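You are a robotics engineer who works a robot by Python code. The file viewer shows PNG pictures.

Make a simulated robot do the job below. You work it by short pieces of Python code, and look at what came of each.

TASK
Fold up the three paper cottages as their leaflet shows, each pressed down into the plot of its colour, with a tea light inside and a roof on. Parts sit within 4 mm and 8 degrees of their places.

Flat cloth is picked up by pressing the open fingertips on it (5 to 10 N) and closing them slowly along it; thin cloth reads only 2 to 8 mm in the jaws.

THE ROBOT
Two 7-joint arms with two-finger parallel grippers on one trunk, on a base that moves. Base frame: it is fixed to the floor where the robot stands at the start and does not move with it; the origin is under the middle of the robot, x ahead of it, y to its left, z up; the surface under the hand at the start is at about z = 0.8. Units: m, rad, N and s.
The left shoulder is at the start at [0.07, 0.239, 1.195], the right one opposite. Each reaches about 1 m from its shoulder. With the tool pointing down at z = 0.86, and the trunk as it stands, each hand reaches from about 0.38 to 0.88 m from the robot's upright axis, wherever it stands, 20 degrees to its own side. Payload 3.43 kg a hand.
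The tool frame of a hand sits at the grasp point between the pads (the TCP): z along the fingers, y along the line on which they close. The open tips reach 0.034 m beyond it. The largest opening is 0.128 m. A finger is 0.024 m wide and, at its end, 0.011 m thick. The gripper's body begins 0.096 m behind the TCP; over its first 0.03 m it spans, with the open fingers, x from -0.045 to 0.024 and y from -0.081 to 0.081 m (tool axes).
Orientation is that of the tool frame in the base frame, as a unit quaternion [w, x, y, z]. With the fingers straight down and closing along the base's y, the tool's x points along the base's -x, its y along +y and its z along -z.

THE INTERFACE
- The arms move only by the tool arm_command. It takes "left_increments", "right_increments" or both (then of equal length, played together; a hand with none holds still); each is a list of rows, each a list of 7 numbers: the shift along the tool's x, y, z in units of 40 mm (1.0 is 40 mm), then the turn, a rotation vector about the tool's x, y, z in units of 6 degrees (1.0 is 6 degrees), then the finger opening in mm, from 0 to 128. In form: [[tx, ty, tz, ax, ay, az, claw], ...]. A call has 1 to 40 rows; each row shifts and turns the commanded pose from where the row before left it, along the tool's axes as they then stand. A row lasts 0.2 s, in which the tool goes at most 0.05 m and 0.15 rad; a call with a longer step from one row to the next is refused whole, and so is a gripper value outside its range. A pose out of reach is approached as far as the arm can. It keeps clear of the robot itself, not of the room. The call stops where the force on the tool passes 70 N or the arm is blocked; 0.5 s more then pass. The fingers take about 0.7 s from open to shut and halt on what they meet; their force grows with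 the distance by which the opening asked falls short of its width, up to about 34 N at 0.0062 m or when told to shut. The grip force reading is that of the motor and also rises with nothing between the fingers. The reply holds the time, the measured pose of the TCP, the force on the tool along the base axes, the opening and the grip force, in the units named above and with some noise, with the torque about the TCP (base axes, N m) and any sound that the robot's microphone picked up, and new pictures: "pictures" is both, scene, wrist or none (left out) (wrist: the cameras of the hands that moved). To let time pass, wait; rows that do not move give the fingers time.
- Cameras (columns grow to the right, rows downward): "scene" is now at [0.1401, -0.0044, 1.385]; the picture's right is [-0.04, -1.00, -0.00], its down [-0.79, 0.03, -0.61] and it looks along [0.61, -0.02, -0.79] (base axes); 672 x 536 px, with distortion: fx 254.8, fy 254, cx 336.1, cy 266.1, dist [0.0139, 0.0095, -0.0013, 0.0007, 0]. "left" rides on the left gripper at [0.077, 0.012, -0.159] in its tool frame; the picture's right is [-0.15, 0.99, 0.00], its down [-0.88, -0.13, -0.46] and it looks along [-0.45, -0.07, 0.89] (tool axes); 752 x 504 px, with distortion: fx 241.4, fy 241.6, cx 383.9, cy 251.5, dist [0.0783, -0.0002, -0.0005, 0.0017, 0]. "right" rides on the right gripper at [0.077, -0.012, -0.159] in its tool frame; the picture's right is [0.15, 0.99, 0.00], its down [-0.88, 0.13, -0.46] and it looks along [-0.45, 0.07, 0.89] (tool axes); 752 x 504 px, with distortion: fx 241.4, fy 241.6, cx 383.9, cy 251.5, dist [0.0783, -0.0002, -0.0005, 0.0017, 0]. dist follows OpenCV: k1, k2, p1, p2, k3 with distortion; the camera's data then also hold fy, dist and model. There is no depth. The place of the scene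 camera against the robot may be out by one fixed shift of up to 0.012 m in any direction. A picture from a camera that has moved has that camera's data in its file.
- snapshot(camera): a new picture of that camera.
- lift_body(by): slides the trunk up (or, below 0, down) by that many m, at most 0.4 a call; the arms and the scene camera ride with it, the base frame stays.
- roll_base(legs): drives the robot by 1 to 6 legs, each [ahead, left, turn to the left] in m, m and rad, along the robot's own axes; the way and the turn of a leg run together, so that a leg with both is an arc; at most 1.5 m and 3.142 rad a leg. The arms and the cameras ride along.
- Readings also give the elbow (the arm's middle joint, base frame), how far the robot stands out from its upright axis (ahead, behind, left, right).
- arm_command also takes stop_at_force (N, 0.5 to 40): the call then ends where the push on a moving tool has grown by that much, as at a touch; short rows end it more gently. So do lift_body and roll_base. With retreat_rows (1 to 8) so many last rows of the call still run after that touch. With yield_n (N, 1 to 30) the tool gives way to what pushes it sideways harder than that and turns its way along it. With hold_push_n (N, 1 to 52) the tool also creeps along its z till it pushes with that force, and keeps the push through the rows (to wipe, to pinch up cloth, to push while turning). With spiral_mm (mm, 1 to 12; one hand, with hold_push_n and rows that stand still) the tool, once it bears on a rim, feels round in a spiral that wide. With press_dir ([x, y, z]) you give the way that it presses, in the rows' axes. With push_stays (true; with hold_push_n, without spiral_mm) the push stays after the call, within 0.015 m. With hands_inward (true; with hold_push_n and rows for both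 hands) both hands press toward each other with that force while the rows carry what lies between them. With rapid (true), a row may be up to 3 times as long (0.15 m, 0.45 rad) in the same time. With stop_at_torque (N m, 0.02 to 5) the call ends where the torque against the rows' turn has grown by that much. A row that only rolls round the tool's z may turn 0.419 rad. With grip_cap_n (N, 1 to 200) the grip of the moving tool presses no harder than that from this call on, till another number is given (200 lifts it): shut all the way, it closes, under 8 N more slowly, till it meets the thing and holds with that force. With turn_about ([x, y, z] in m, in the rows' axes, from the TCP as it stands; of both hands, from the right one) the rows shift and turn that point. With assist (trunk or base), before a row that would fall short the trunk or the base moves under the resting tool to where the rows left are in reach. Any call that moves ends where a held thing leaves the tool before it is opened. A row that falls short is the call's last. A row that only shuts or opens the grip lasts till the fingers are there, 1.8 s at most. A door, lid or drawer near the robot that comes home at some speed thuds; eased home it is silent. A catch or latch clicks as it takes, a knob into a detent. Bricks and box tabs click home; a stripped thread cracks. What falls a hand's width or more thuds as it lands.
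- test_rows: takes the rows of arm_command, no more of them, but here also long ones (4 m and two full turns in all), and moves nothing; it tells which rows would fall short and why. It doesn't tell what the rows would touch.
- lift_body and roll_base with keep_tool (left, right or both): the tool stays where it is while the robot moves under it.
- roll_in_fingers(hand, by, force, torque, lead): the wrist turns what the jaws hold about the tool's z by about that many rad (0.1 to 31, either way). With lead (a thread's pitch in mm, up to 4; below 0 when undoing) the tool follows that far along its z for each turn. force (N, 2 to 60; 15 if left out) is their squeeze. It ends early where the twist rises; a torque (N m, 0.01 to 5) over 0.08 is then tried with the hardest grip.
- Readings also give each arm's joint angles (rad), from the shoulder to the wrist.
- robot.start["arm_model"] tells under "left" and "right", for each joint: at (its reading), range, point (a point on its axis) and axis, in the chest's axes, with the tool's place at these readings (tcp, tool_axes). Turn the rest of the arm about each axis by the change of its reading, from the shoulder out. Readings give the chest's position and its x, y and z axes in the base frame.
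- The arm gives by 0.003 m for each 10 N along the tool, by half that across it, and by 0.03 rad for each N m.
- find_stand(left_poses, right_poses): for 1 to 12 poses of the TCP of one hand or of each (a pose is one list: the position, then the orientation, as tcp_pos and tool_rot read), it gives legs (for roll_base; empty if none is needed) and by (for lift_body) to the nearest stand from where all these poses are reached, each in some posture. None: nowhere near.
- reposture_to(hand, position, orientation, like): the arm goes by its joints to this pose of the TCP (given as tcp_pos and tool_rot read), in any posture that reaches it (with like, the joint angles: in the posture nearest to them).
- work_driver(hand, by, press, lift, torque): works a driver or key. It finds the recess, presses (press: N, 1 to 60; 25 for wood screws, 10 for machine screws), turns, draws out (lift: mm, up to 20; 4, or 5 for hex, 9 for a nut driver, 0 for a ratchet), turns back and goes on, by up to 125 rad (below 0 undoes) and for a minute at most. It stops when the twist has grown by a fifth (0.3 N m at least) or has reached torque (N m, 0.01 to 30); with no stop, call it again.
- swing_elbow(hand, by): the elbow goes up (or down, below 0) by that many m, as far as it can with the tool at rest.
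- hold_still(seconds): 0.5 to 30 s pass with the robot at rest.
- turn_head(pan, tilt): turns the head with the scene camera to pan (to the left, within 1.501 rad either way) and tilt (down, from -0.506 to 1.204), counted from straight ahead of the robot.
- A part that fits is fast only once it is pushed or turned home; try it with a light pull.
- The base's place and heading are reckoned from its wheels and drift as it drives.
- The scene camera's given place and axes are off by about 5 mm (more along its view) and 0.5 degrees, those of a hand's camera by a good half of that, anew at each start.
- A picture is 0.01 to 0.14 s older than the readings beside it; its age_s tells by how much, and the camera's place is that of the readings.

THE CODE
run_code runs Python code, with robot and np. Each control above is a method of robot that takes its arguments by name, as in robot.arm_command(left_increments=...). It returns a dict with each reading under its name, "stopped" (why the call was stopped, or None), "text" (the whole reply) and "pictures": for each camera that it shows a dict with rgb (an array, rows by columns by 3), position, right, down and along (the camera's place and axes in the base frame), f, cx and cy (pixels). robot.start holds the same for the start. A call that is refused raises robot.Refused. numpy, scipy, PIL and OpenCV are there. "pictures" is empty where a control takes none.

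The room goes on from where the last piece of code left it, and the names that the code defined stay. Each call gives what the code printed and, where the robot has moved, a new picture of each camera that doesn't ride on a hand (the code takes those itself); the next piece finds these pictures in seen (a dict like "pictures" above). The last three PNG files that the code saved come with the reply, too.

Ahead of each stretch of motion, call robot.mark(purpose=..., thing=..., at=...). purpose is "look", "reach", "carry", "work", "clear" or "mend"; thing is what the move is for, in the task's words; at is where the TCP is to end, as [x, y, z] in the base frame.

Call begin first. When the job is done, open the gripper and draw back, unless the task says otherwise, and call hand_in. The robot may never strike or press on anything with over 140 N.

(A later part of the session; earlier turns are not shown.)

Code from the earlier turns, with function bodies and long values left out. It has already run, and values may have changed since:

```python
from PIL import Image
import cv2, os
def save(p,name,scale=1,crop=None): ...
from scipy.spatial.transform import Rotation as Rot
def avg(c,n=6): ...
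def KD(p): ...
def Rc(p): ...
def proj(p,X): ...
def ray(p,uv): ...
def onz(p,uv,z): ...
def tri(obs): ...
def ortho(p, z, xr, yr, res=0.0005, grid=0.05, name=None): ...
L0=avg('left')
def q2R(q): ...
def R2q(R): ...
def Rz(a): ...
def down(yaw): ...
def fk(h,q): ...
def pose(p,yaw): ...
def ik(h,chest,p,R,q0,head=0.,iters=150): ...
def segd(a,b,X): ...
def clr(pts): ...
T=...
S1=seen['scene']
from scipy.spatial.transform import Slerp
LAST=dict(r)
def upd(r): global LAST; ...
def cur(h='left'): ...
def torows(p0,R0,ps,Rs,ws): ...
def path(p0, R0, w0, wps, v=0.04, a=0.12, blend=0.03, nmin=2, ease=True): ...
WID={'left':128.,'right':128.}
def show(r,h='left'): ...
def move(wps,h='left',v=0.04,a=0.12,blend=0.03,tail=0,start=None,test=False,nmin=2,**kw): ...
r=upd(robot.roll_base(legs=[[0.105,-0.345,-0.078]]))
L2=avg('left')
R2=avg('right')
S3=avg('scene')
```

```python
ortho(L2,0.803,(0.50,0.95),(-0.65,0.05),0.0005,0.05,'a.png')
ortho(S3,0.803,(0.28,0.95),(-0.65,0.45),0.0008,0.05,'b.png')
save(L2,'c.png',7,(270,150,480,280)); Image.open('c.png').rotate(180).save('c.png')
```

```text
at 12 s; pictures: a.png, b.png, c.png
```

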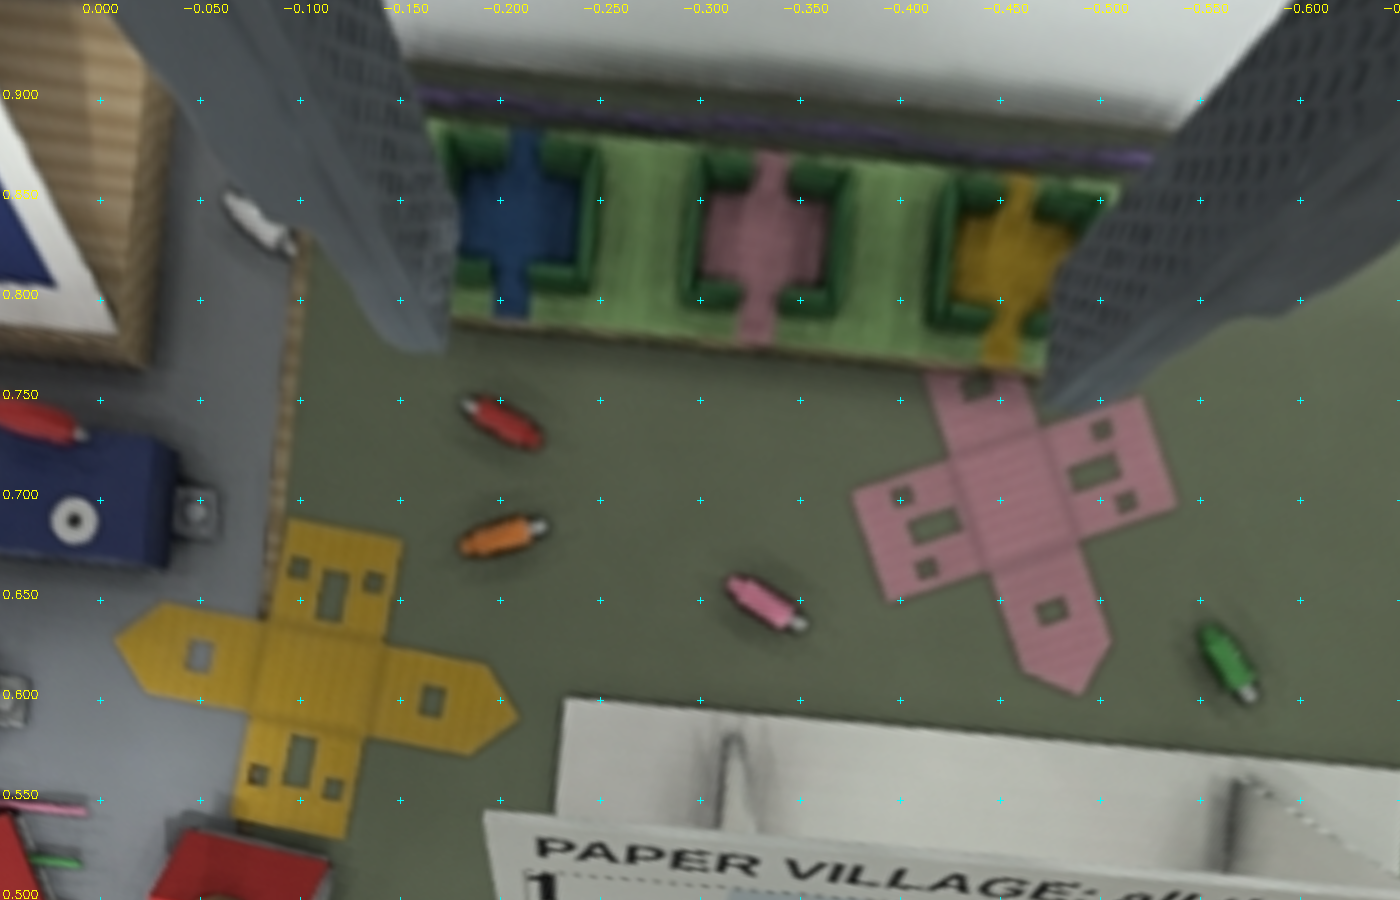

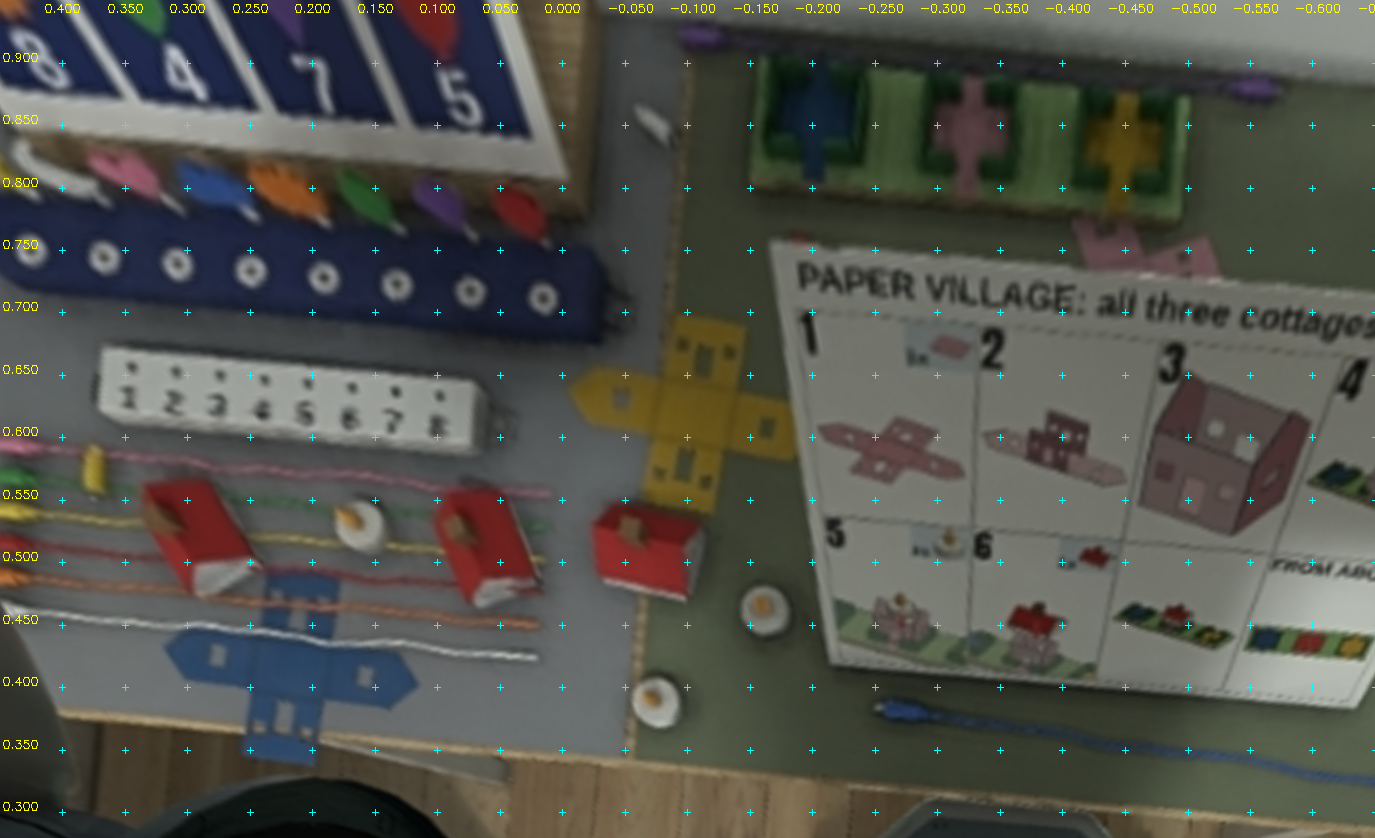

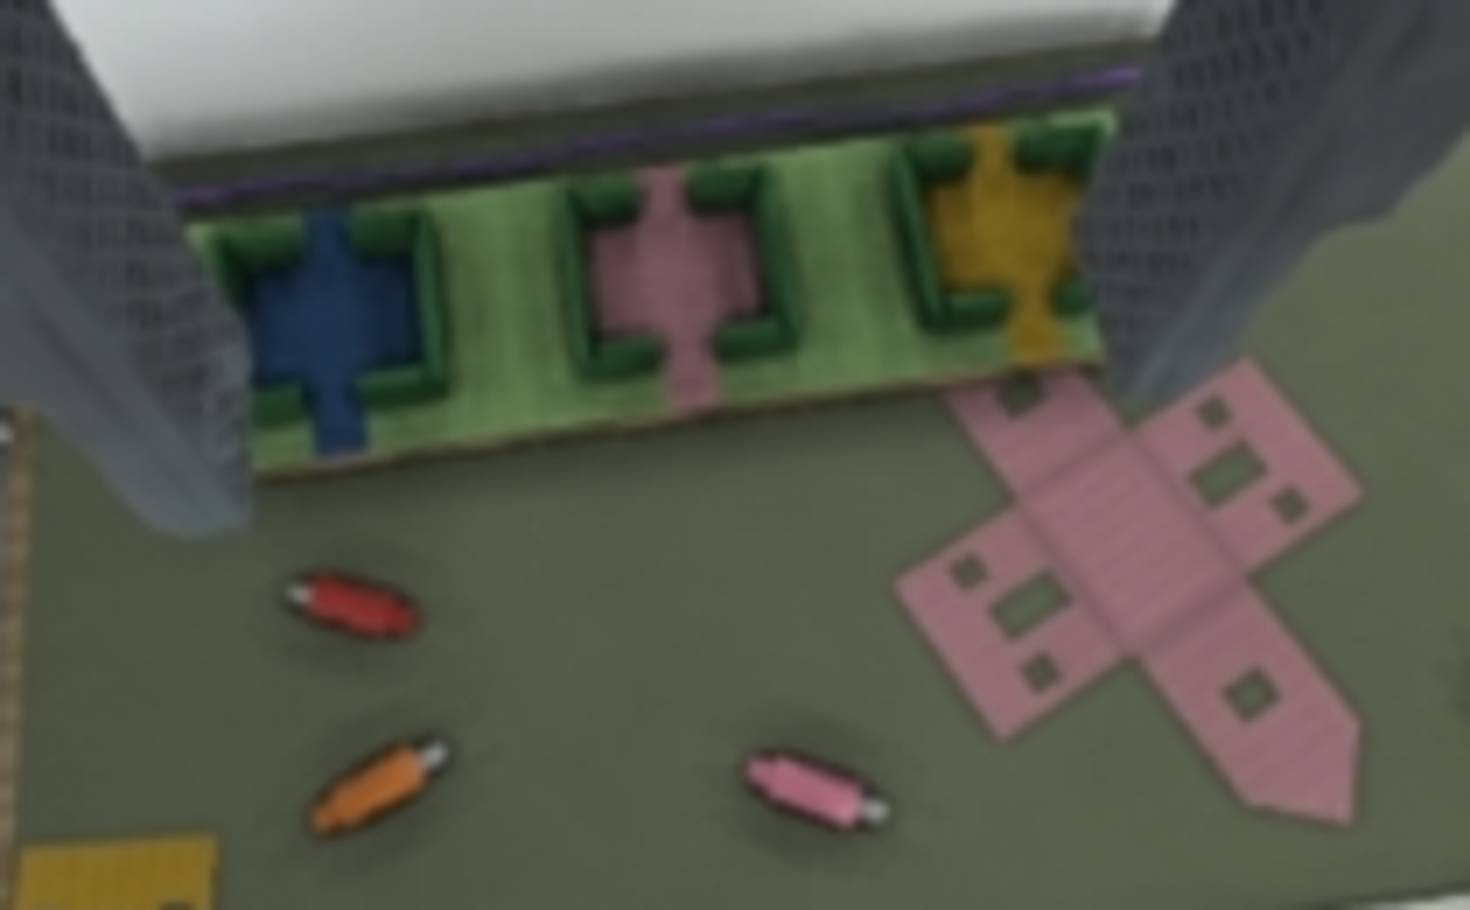

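```python
robot.mark(purpose="reach",thing="pink paper cottage",at=[0.684,-0.41,0.836])
wps=[([0.715,-0.35,1.06],down(-15),90),([0.715,-0.375,0.93],down(-30),80)]
move(wps,test=True)
r=move(wps); print(r['left_elbow'],r['left_joint angles'])
L3=avg('left'); save(L3,'l.png',2)
ortho(L3,0.803,(0.58,0.92),(-0.60,-0.14),0.0003,0.05,'a.png');
```

```text
10 every row is in reach
t 14.7 stopped None p [ 0.7132 -0.3729  0.9309] yaw -30.02 zax [-0.005  0.003 -1.   ] F [-0.9, 0.3, 0.4] T [-0.01, -0.01, 0.01] w 0.08 gf 0.0
   > left joints allow a turn about the tool's z of: [0.524, -5.934]
[0.596, -0.065, 1.2568] [1.332, 0.274, -1.735, 1.445, -1.777, 1.319, -2.36]
at 15 s; pictures: scene, l.png, a.png
```

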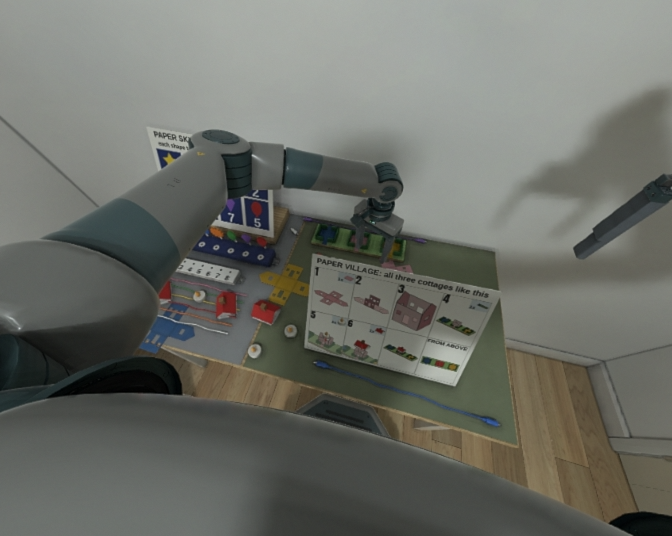

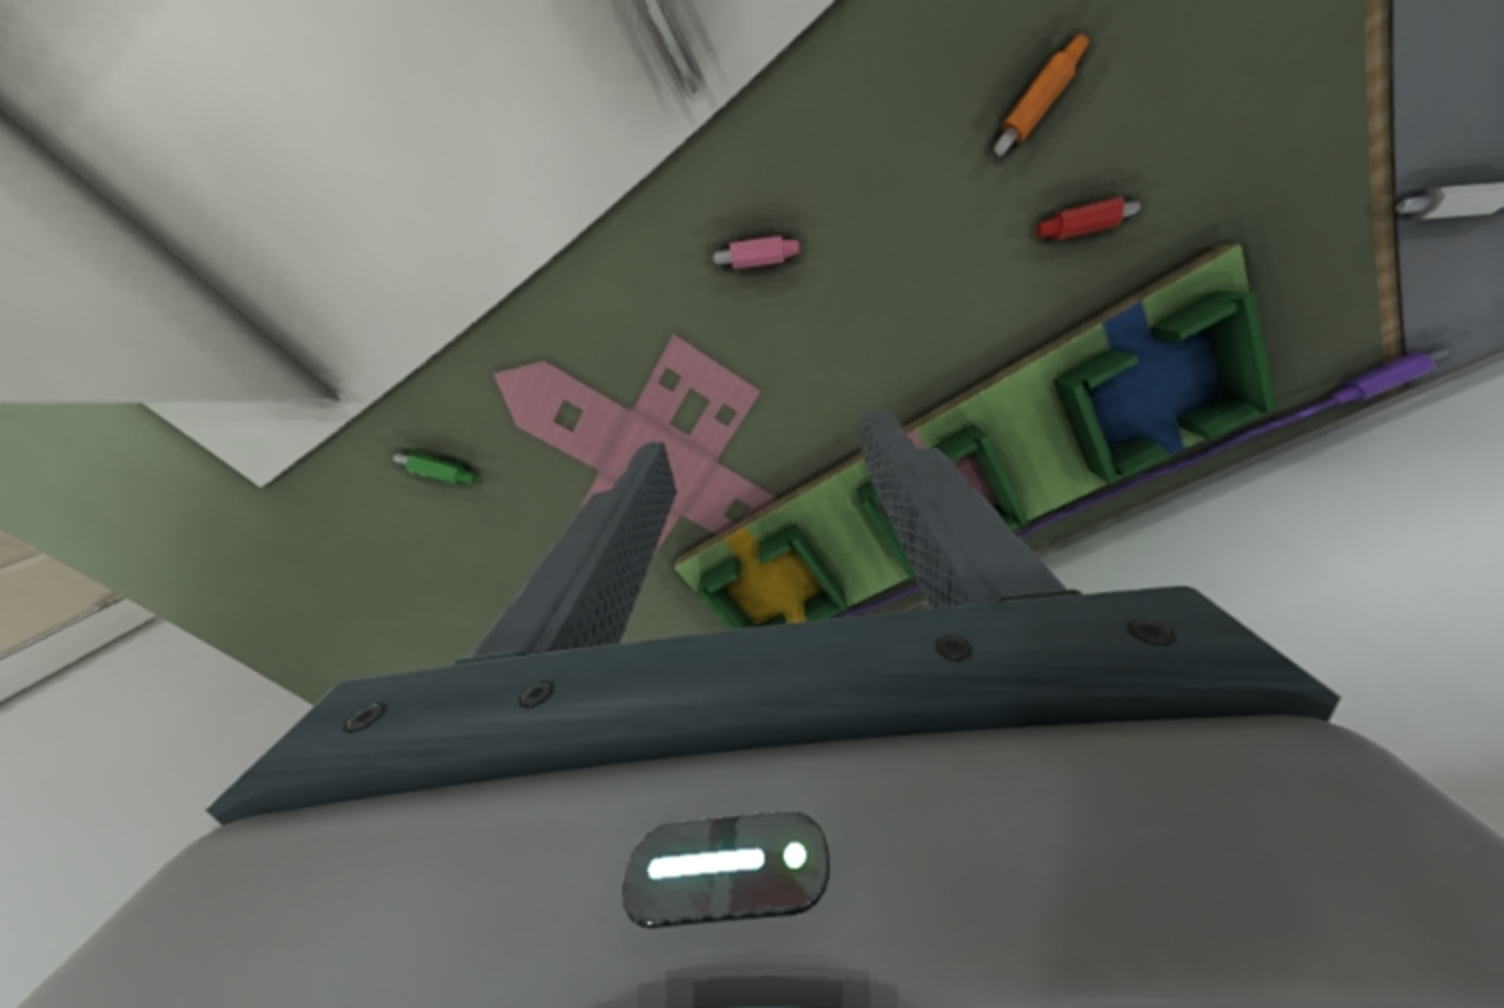

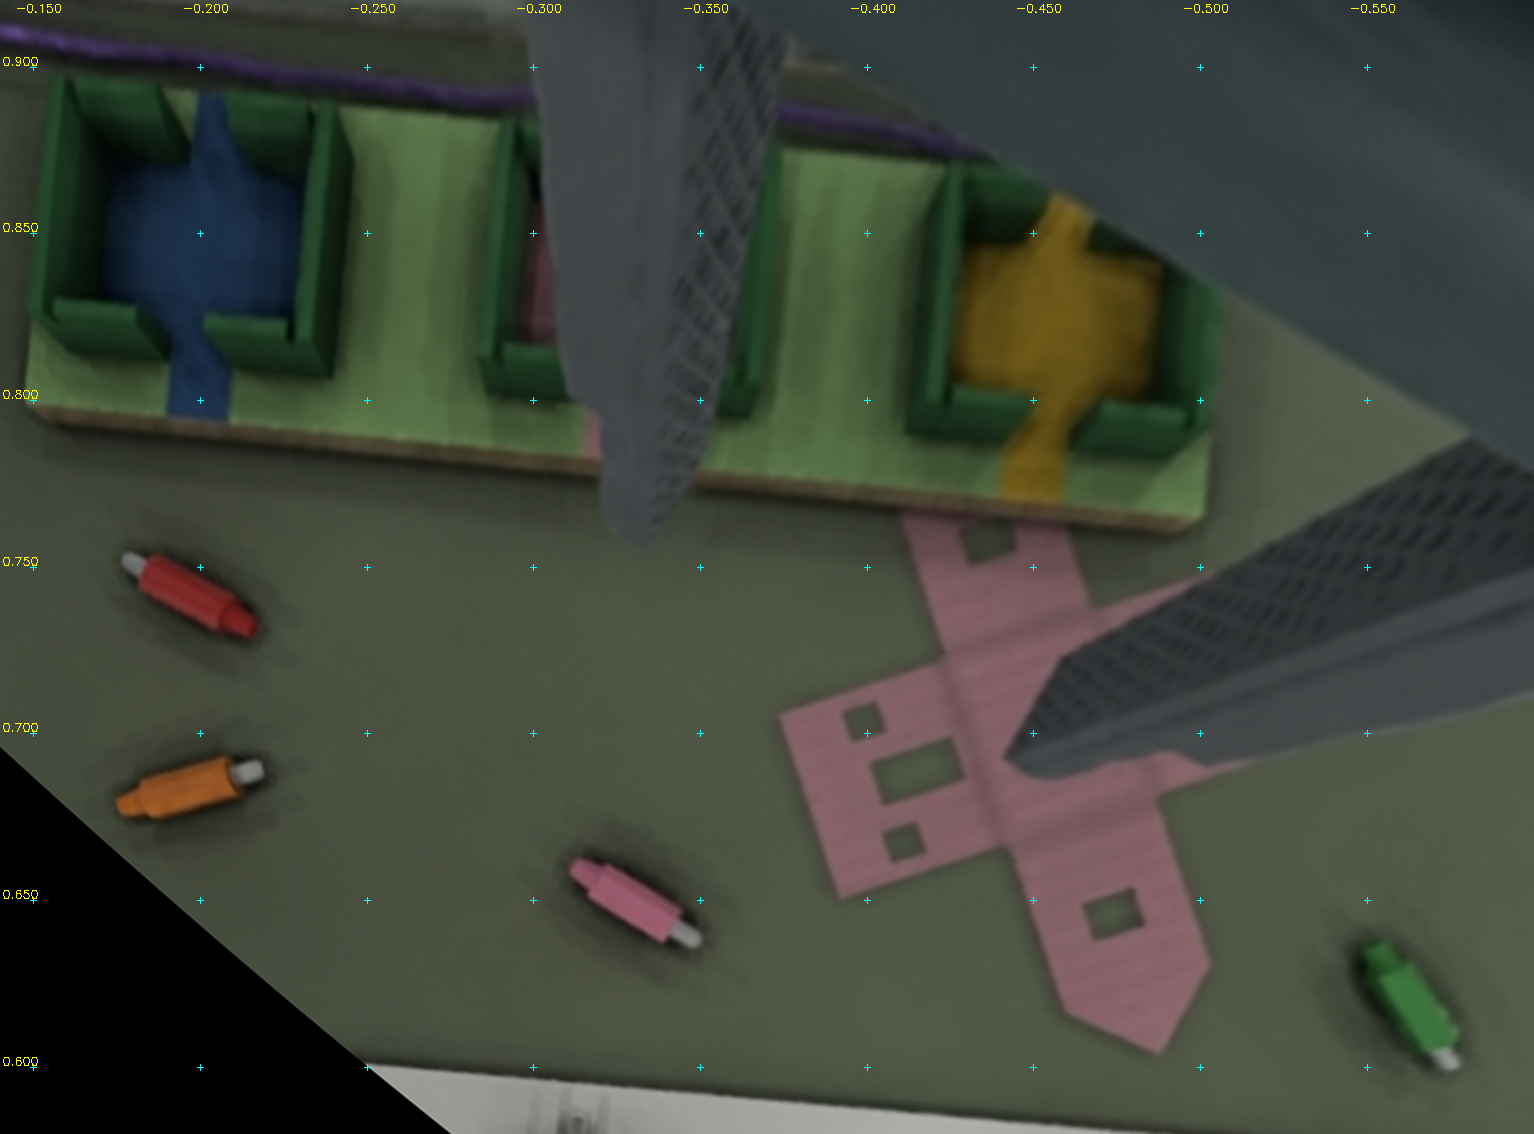

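```python
def zoom(p,box,scale,name,gamma=0.7,ticks=10,marks=None):
    a=p['rgb'][box[1]:box[3],box[0]:box[2]].astype(float)/255
    a=(a**gamma*255).astype(np.uint8)
    im=cv2.resize(a,None,fx=scale,fy=scale,interpolation=cv2.INTER_CUBIC)
    f=lambda u,v:(int(round((u-box[0]+0.5)*scale-0.5)),int(round((v-box[1]+0.5)*scale-0.5)))
    if ticks:
        for u in range(-(-box[0]//ticks)*ticks,box[2],ticks):
            x,_=f(u,0); cv2.line(im,(x,0),(x,8),(255,255,0),1); cv2.putText(im,str(u),(x-12,20),0,0.4,(255,255,0),1)
        for v in range(-(-box[1]//ticks)*ticks,box[3],ticks):
            _,y=f(0,v); cv2.line(im,(0,y),(8,y),(255,255,0),1); cv2.putText(im,str(v),(10,y+4),0,0.4,(255,255,0),1)
    if marks is not None:
        for seg in marks:
            uv=proj(p,np.array(seg)); pts=[f(*x) for x in uv]
            if len(pts)==1: cv2.drawMarker(im,pts[0],(0,255,255),cv2.MARKER_CROSS,11,1)
            for a_,b_ in zip(pts[:-1],pts[1:]): cv2.line(im,a_,b_,(0,255,255),1,cv2.LINE_AA)
    Image.fromarray(im).save(name)
zoom(L3,(510,110,660,255),8,'a.png',0.55)
zoom(L3,(325,230,445,325),10,'b.png',0.55)
zoom(L0,(20,215,250,290),7,'c.png',0.55)
```

```text
at 15 s; pictures: a.png, b.png, c.png
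```

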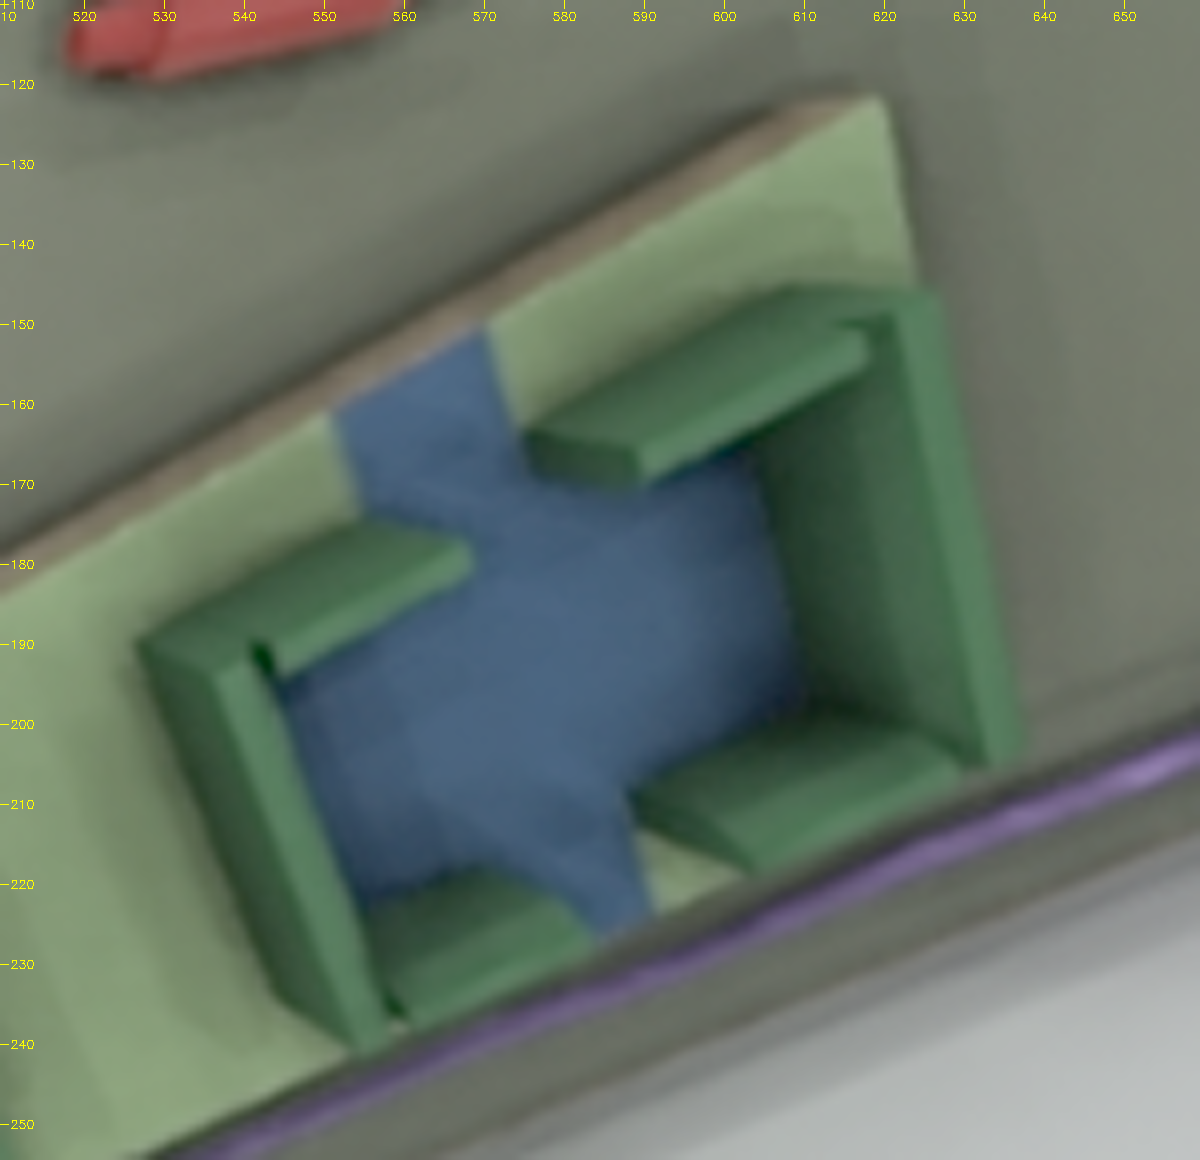

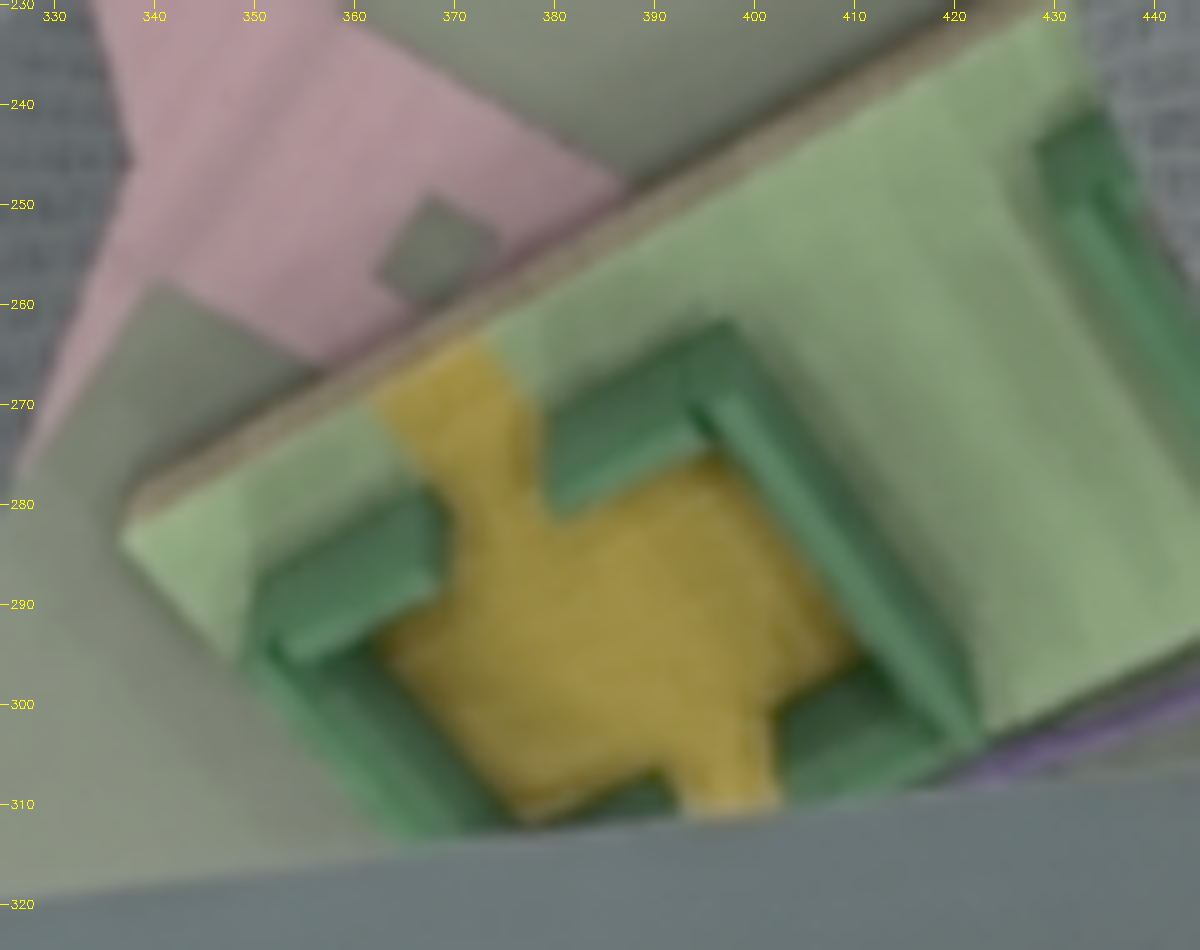

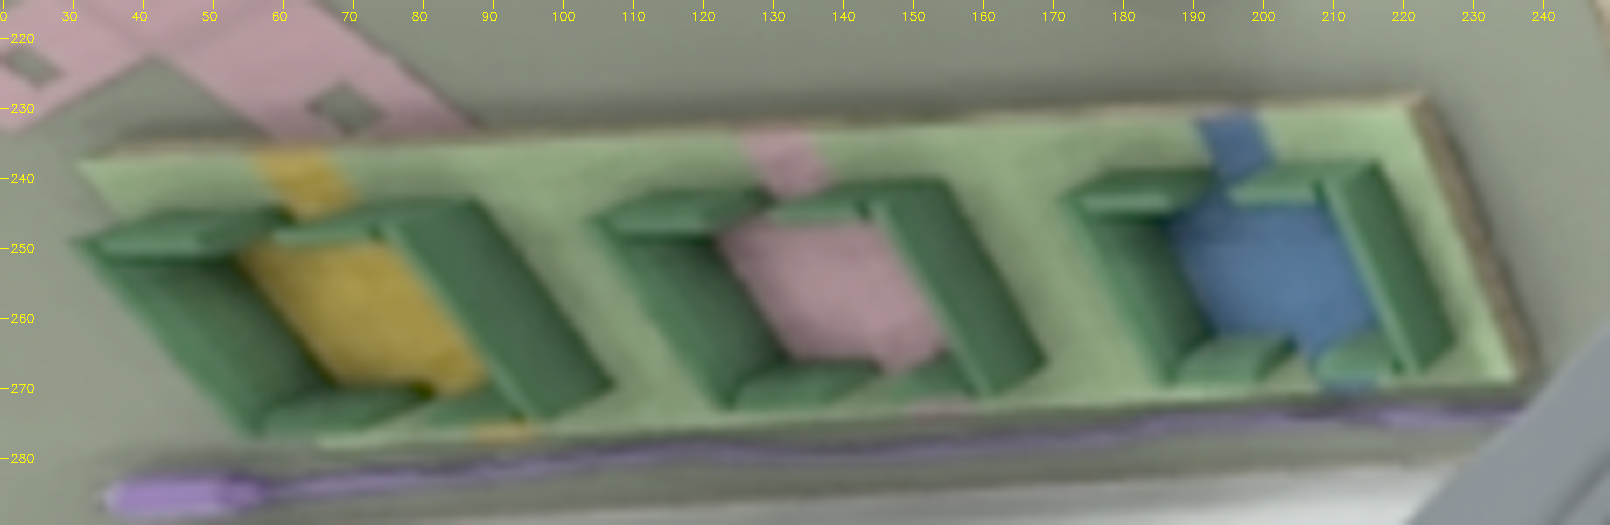

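```python
def vert(p,ub,ut,z0):
    b=onz(p,[ub],z0)[0]; d=ray(p,[ut])[0]; t=((b-p['position'])[:2]@d[:2])/(d[:2]@d[:2]); X=p['position']+t*d
    return b,X
zt=0.802
print('strip',vert(L3,[607,123],[619.5,121.7],zt)); print(vert(L0,[222.3,228.3],[219.7,230.2],zt),vert(L0,[240,266],[236,268.8],zt))
zs=0.812
print('hedge',vert(L3,[526.3,190],[536,194.3],zs),vert(L3,[544,234],[553.5,241.5],zs),vert(L3,[609,145],[626.5,146],zs))
print(vert(L3,[575,163],[589.5,165.3],zs))
print(vert(L0,[107,269.3],[96,274.5],zs),vert(L0,[87,243],[74,246],zs))
print('floor',onz(L3,[[604,165],[610,197],[588,208],[570,218.3],[550.5,161],[570,150]],zs))
print('yfloor',onz(L3,[[362,294],[377,312],[402.5,301],[362,270],[372.5,263]],zs))
# table height: pink corners from two views
print(tri([(L3,[336.7,167.0]),(L2,[337.5,173.8])]),tri([(L3,[247.3,187]),(L2,[286.8,162.3])]))
zoom(L3,(235,155,400,285),8,'a.png',0.7)
zoom(L2,(275,150,365,235),12,'b.png',0.7)
```

```text
strip (array([ 0.7935, -0.1555,  0.802 ]), array([ 0.793 , -0.1551,  0.8155]))
(array([ 0.7883, -0.1601,  0.802 ]), array([ 0.7888, -0.1599,  0.8115])) (array([ 0.8808, -0.1625,  0.802 ]), array([ 0.8796, -0.1632,  0.816 ]))
hedge (array([ 0.8021, -0.2424,  0.812 ]), array([ 0.8022, -0.2426,  0.8312])) (array([ 0.8649, -0.2483,  0.812 ]), array([ 0.8654, -0.2495,  0.8314])) (array([ 0.8099, -0.1653,  0.812 ]), array([ 0.81  , -0.1653,  0.8308]))
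(array([ 0.8065, -0.1945,  0.812 ]), array([ 0.8065, -0.1944,  0.8314]))
(array([ 0.8437, -0.4202,  0.812 ]), array([ 0.8435, -0.4202,  0.8324])) (array([ 0.7821, -0.4163,  0.812 ]), array([ 0.7795, -0.4168,  0.831 ]))
floor [[ 0.8266 -0.1741  0.812 ]
 [ 0.8649 -0.1793  0.812 ]
 [ 0.8635 -0.2002  0.812 ]
 [ 0.8637 -0.2189  0.812 ]
 [ 0.789  -0.212   0.812 ]
 [ 0.7908 -0.194   0.812 ]]
yfloor [[ 0.7969 -0.4796  0.812 ]
 [ 0.8351 -0.4835  0.812 ]
 [ 0.8423 -0.4421  0.812 ]
 [ 0.767  -0.4538  0.812 ]
 [ 0.7675 -0.4359  0.812 ]]
(array([ 0.6512, -0.3945,  0.7909]), [0.0, 0.0]) (array([ 0.6035, -0.4931,  0.7935]), [0.0004, 0.0004])
at 15 s; pictures: a.png, b.png
```

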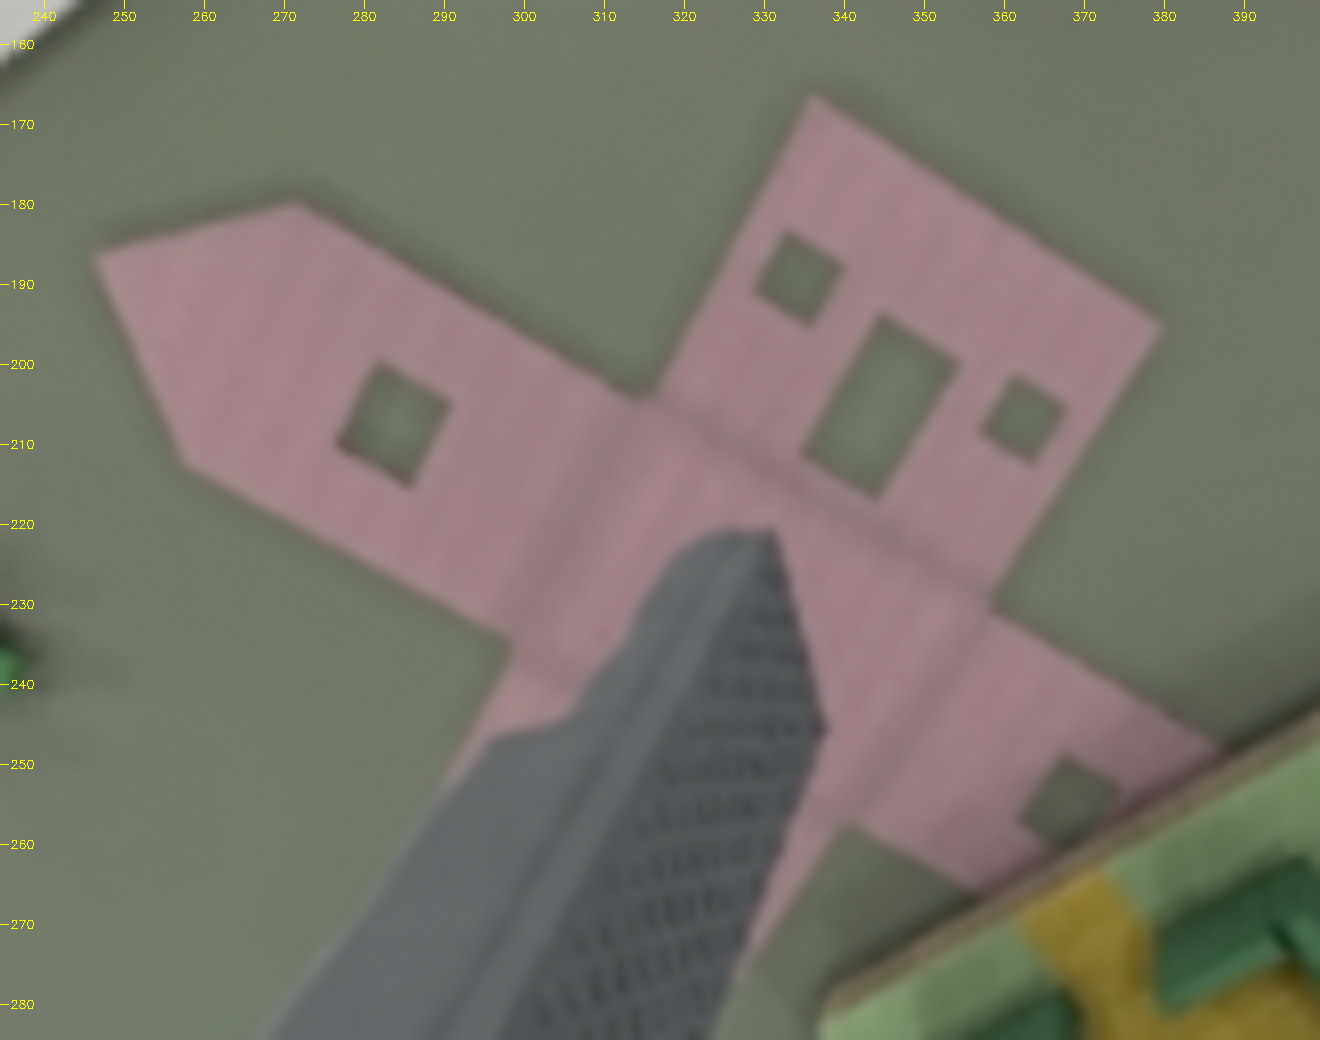

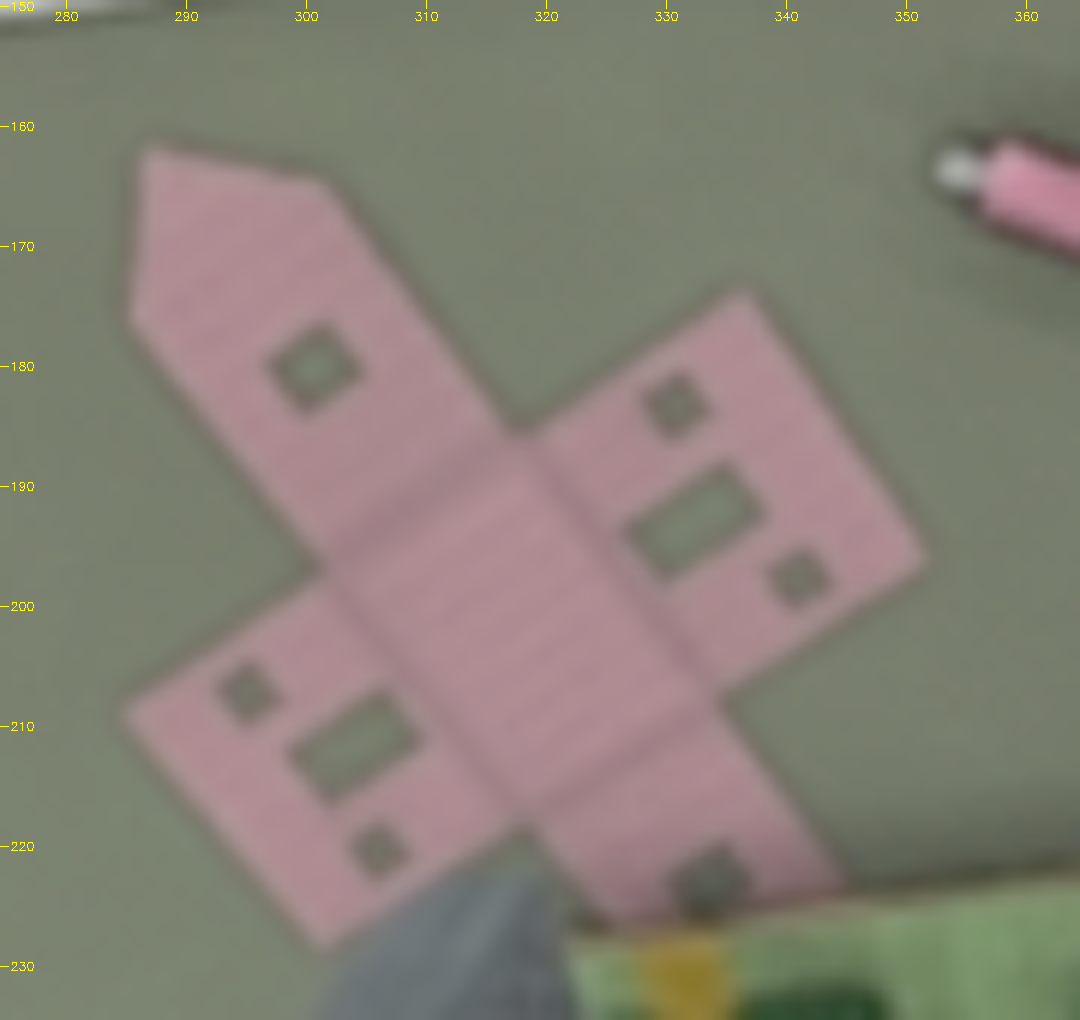

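```python
p,R=cur()
print('cam in tool',R.T@(L3['position']-p),Rc(L3)@R)
for y in (-0.04,0.04):
    print(y,proj(L3,np.array([p+R@[0.012,y,0.034],p+R@[-0.012,y,0.034]])))
pts3=[[246.3,186.6],[271.3,179.6],[257.5,212.6],[336,166.2],[379.8,195.2],[315.5,204.5],[358.6,230],[298.5,235],[340.5,257.3]]
pts2=[[286.6,161.5],[301.7,164.5],[285.3,176],[336.5,173.2],[351.9,196.2],[318,186],[334.5,207.5],[301.5,197],[318.2,218]]
for a,b in zip(pts3,pts2): print(tri([(L3,a),(L2,b)]), onz(L3,[a],0.801)[0])
for yw in (-71,109):
    print(yw); move([([0.683,-0.403,0.87],down((yw-30)/2),76),([0.683,-0.403,0.836],down(yw),76)],test=True)
zoom(L3,(290,190,500,330),7,'a.png',0.6)
```

```text
cam in tool [ 0.076   0.0112 -0.1583] [[-0.1482  0.989   0.0005]
 [-0.8796 -0.1316 -0.4572]
 [-0.4521 -0.0681  0.8894]]
-0.04 [[335.016  221.8668]
 [341.5844 247.263 ]]
0.04 [[430.5954 208.0547]
 [432.2002 234.9149]]
(array([ 0.6022, -0.4934,  0.7932]), [0.0001, 0.0001]) [ 0.6036 -0.4891  0.801 ]
(array([ 0.6148, -0.4634,  0.7948]), [0.0001, 0.0001]) [ 0.6156 -0.4605  0.801 ]
(array([ 0.6298, -0.5099,  0.7918]), [0.0002, 0.0002]) [ 0.6307 -0.5044  0.801 ]
(array([ 0.65  , -0.3967,  0.7855]), [0.0008, 0.0008]) [ 0.6502 -0.3922  0.801 ]
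(array([ 0.7049, -0.3746,  0.803 ]), [0.0012, 0.0012]) [ 0.706  -0.3739  0.801 ]
(array([ 0.6672, -0.4486,  0.7853]), [0.0002, 0.0002]) [ 0.6664 -0.4421  0.801 ]
(array([ 0.728 , -0.431 ,  0.7772]), [0.0013, 0.0013]) [ 0.7236 -0.4231  0.801 ]
(array([ 0.6819, -0.4942,  0.7902]), [0.0001, 0.0001]) [ 0.681  -0.4881  0.801 ]
(array([ 0.7425, -0.4775,  0.7827]), [0.001, 0.001]) [ 0.7382 -0.4685  0.801 ]
-71
8 every row is in reach
109
23 every row is in reach
at 15 s; pictures: scene, a.png
```

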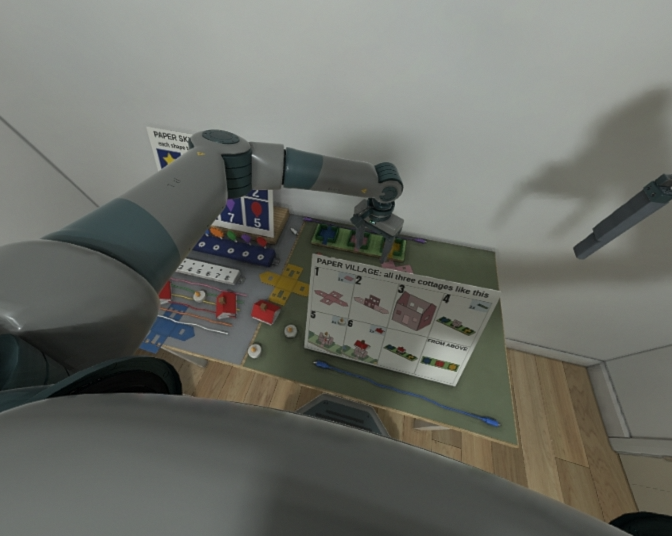

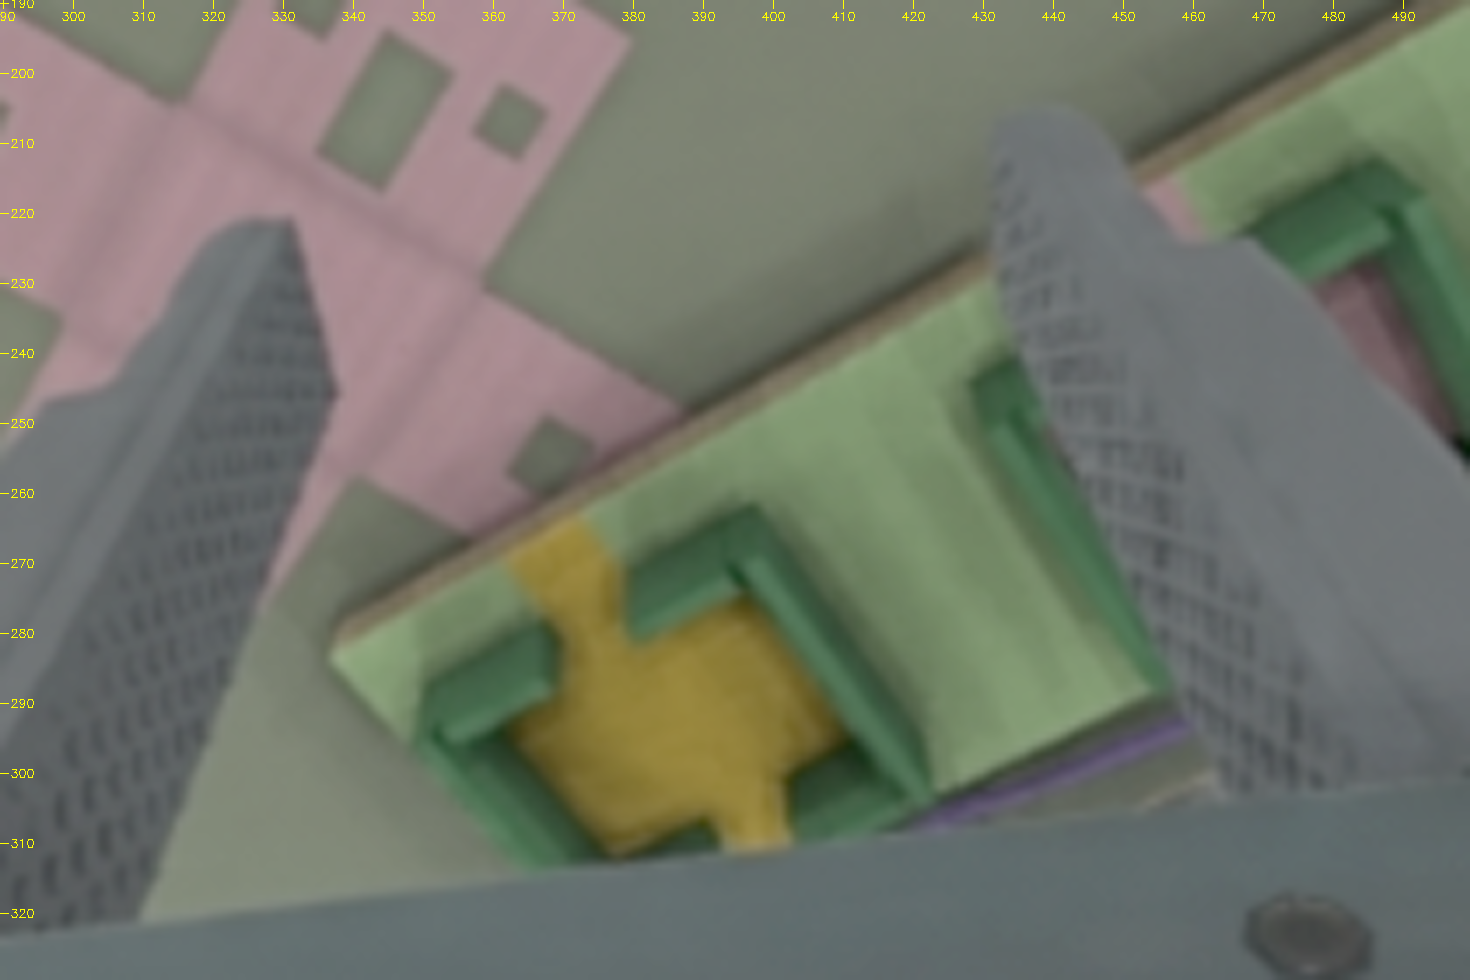

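```python
r=move([([0.690,-0.402,0.885],down(-62),74),([0.686,-0.406,0.850],down(-71.8),72)],tail=1); print(r['left_elbow'],r['left_joint angles'])
L4=avg('left'); save(L4,'l.png',2)
zoom(L4,(250,130,510,330),6,'a.png',0.7)
ortho(L4,0.801,(0.58,0.82),(-0.58,-0.30),0.00025,0.025,'b.png');
```

```text
t 17.3 stopped None p [ 0.688  -0.4056  0.8498] yaw -71.77 zax [ 0.008 -0.003 -1.   ] F [0.0, -0.4, -0.9] T [0.0, 0.0, 0.03] w 0.072 gf 0.1
   > left joints allow a turn about the tool's z of: [0.0, -6.109]
[0.5989, -0.1272, 1.2661] [1.375, 0.126, -2.072, 1.353, -1.679, 1.014, -2.995]
at 17 s; pictures: scene, l.png, a.png, b.png
```

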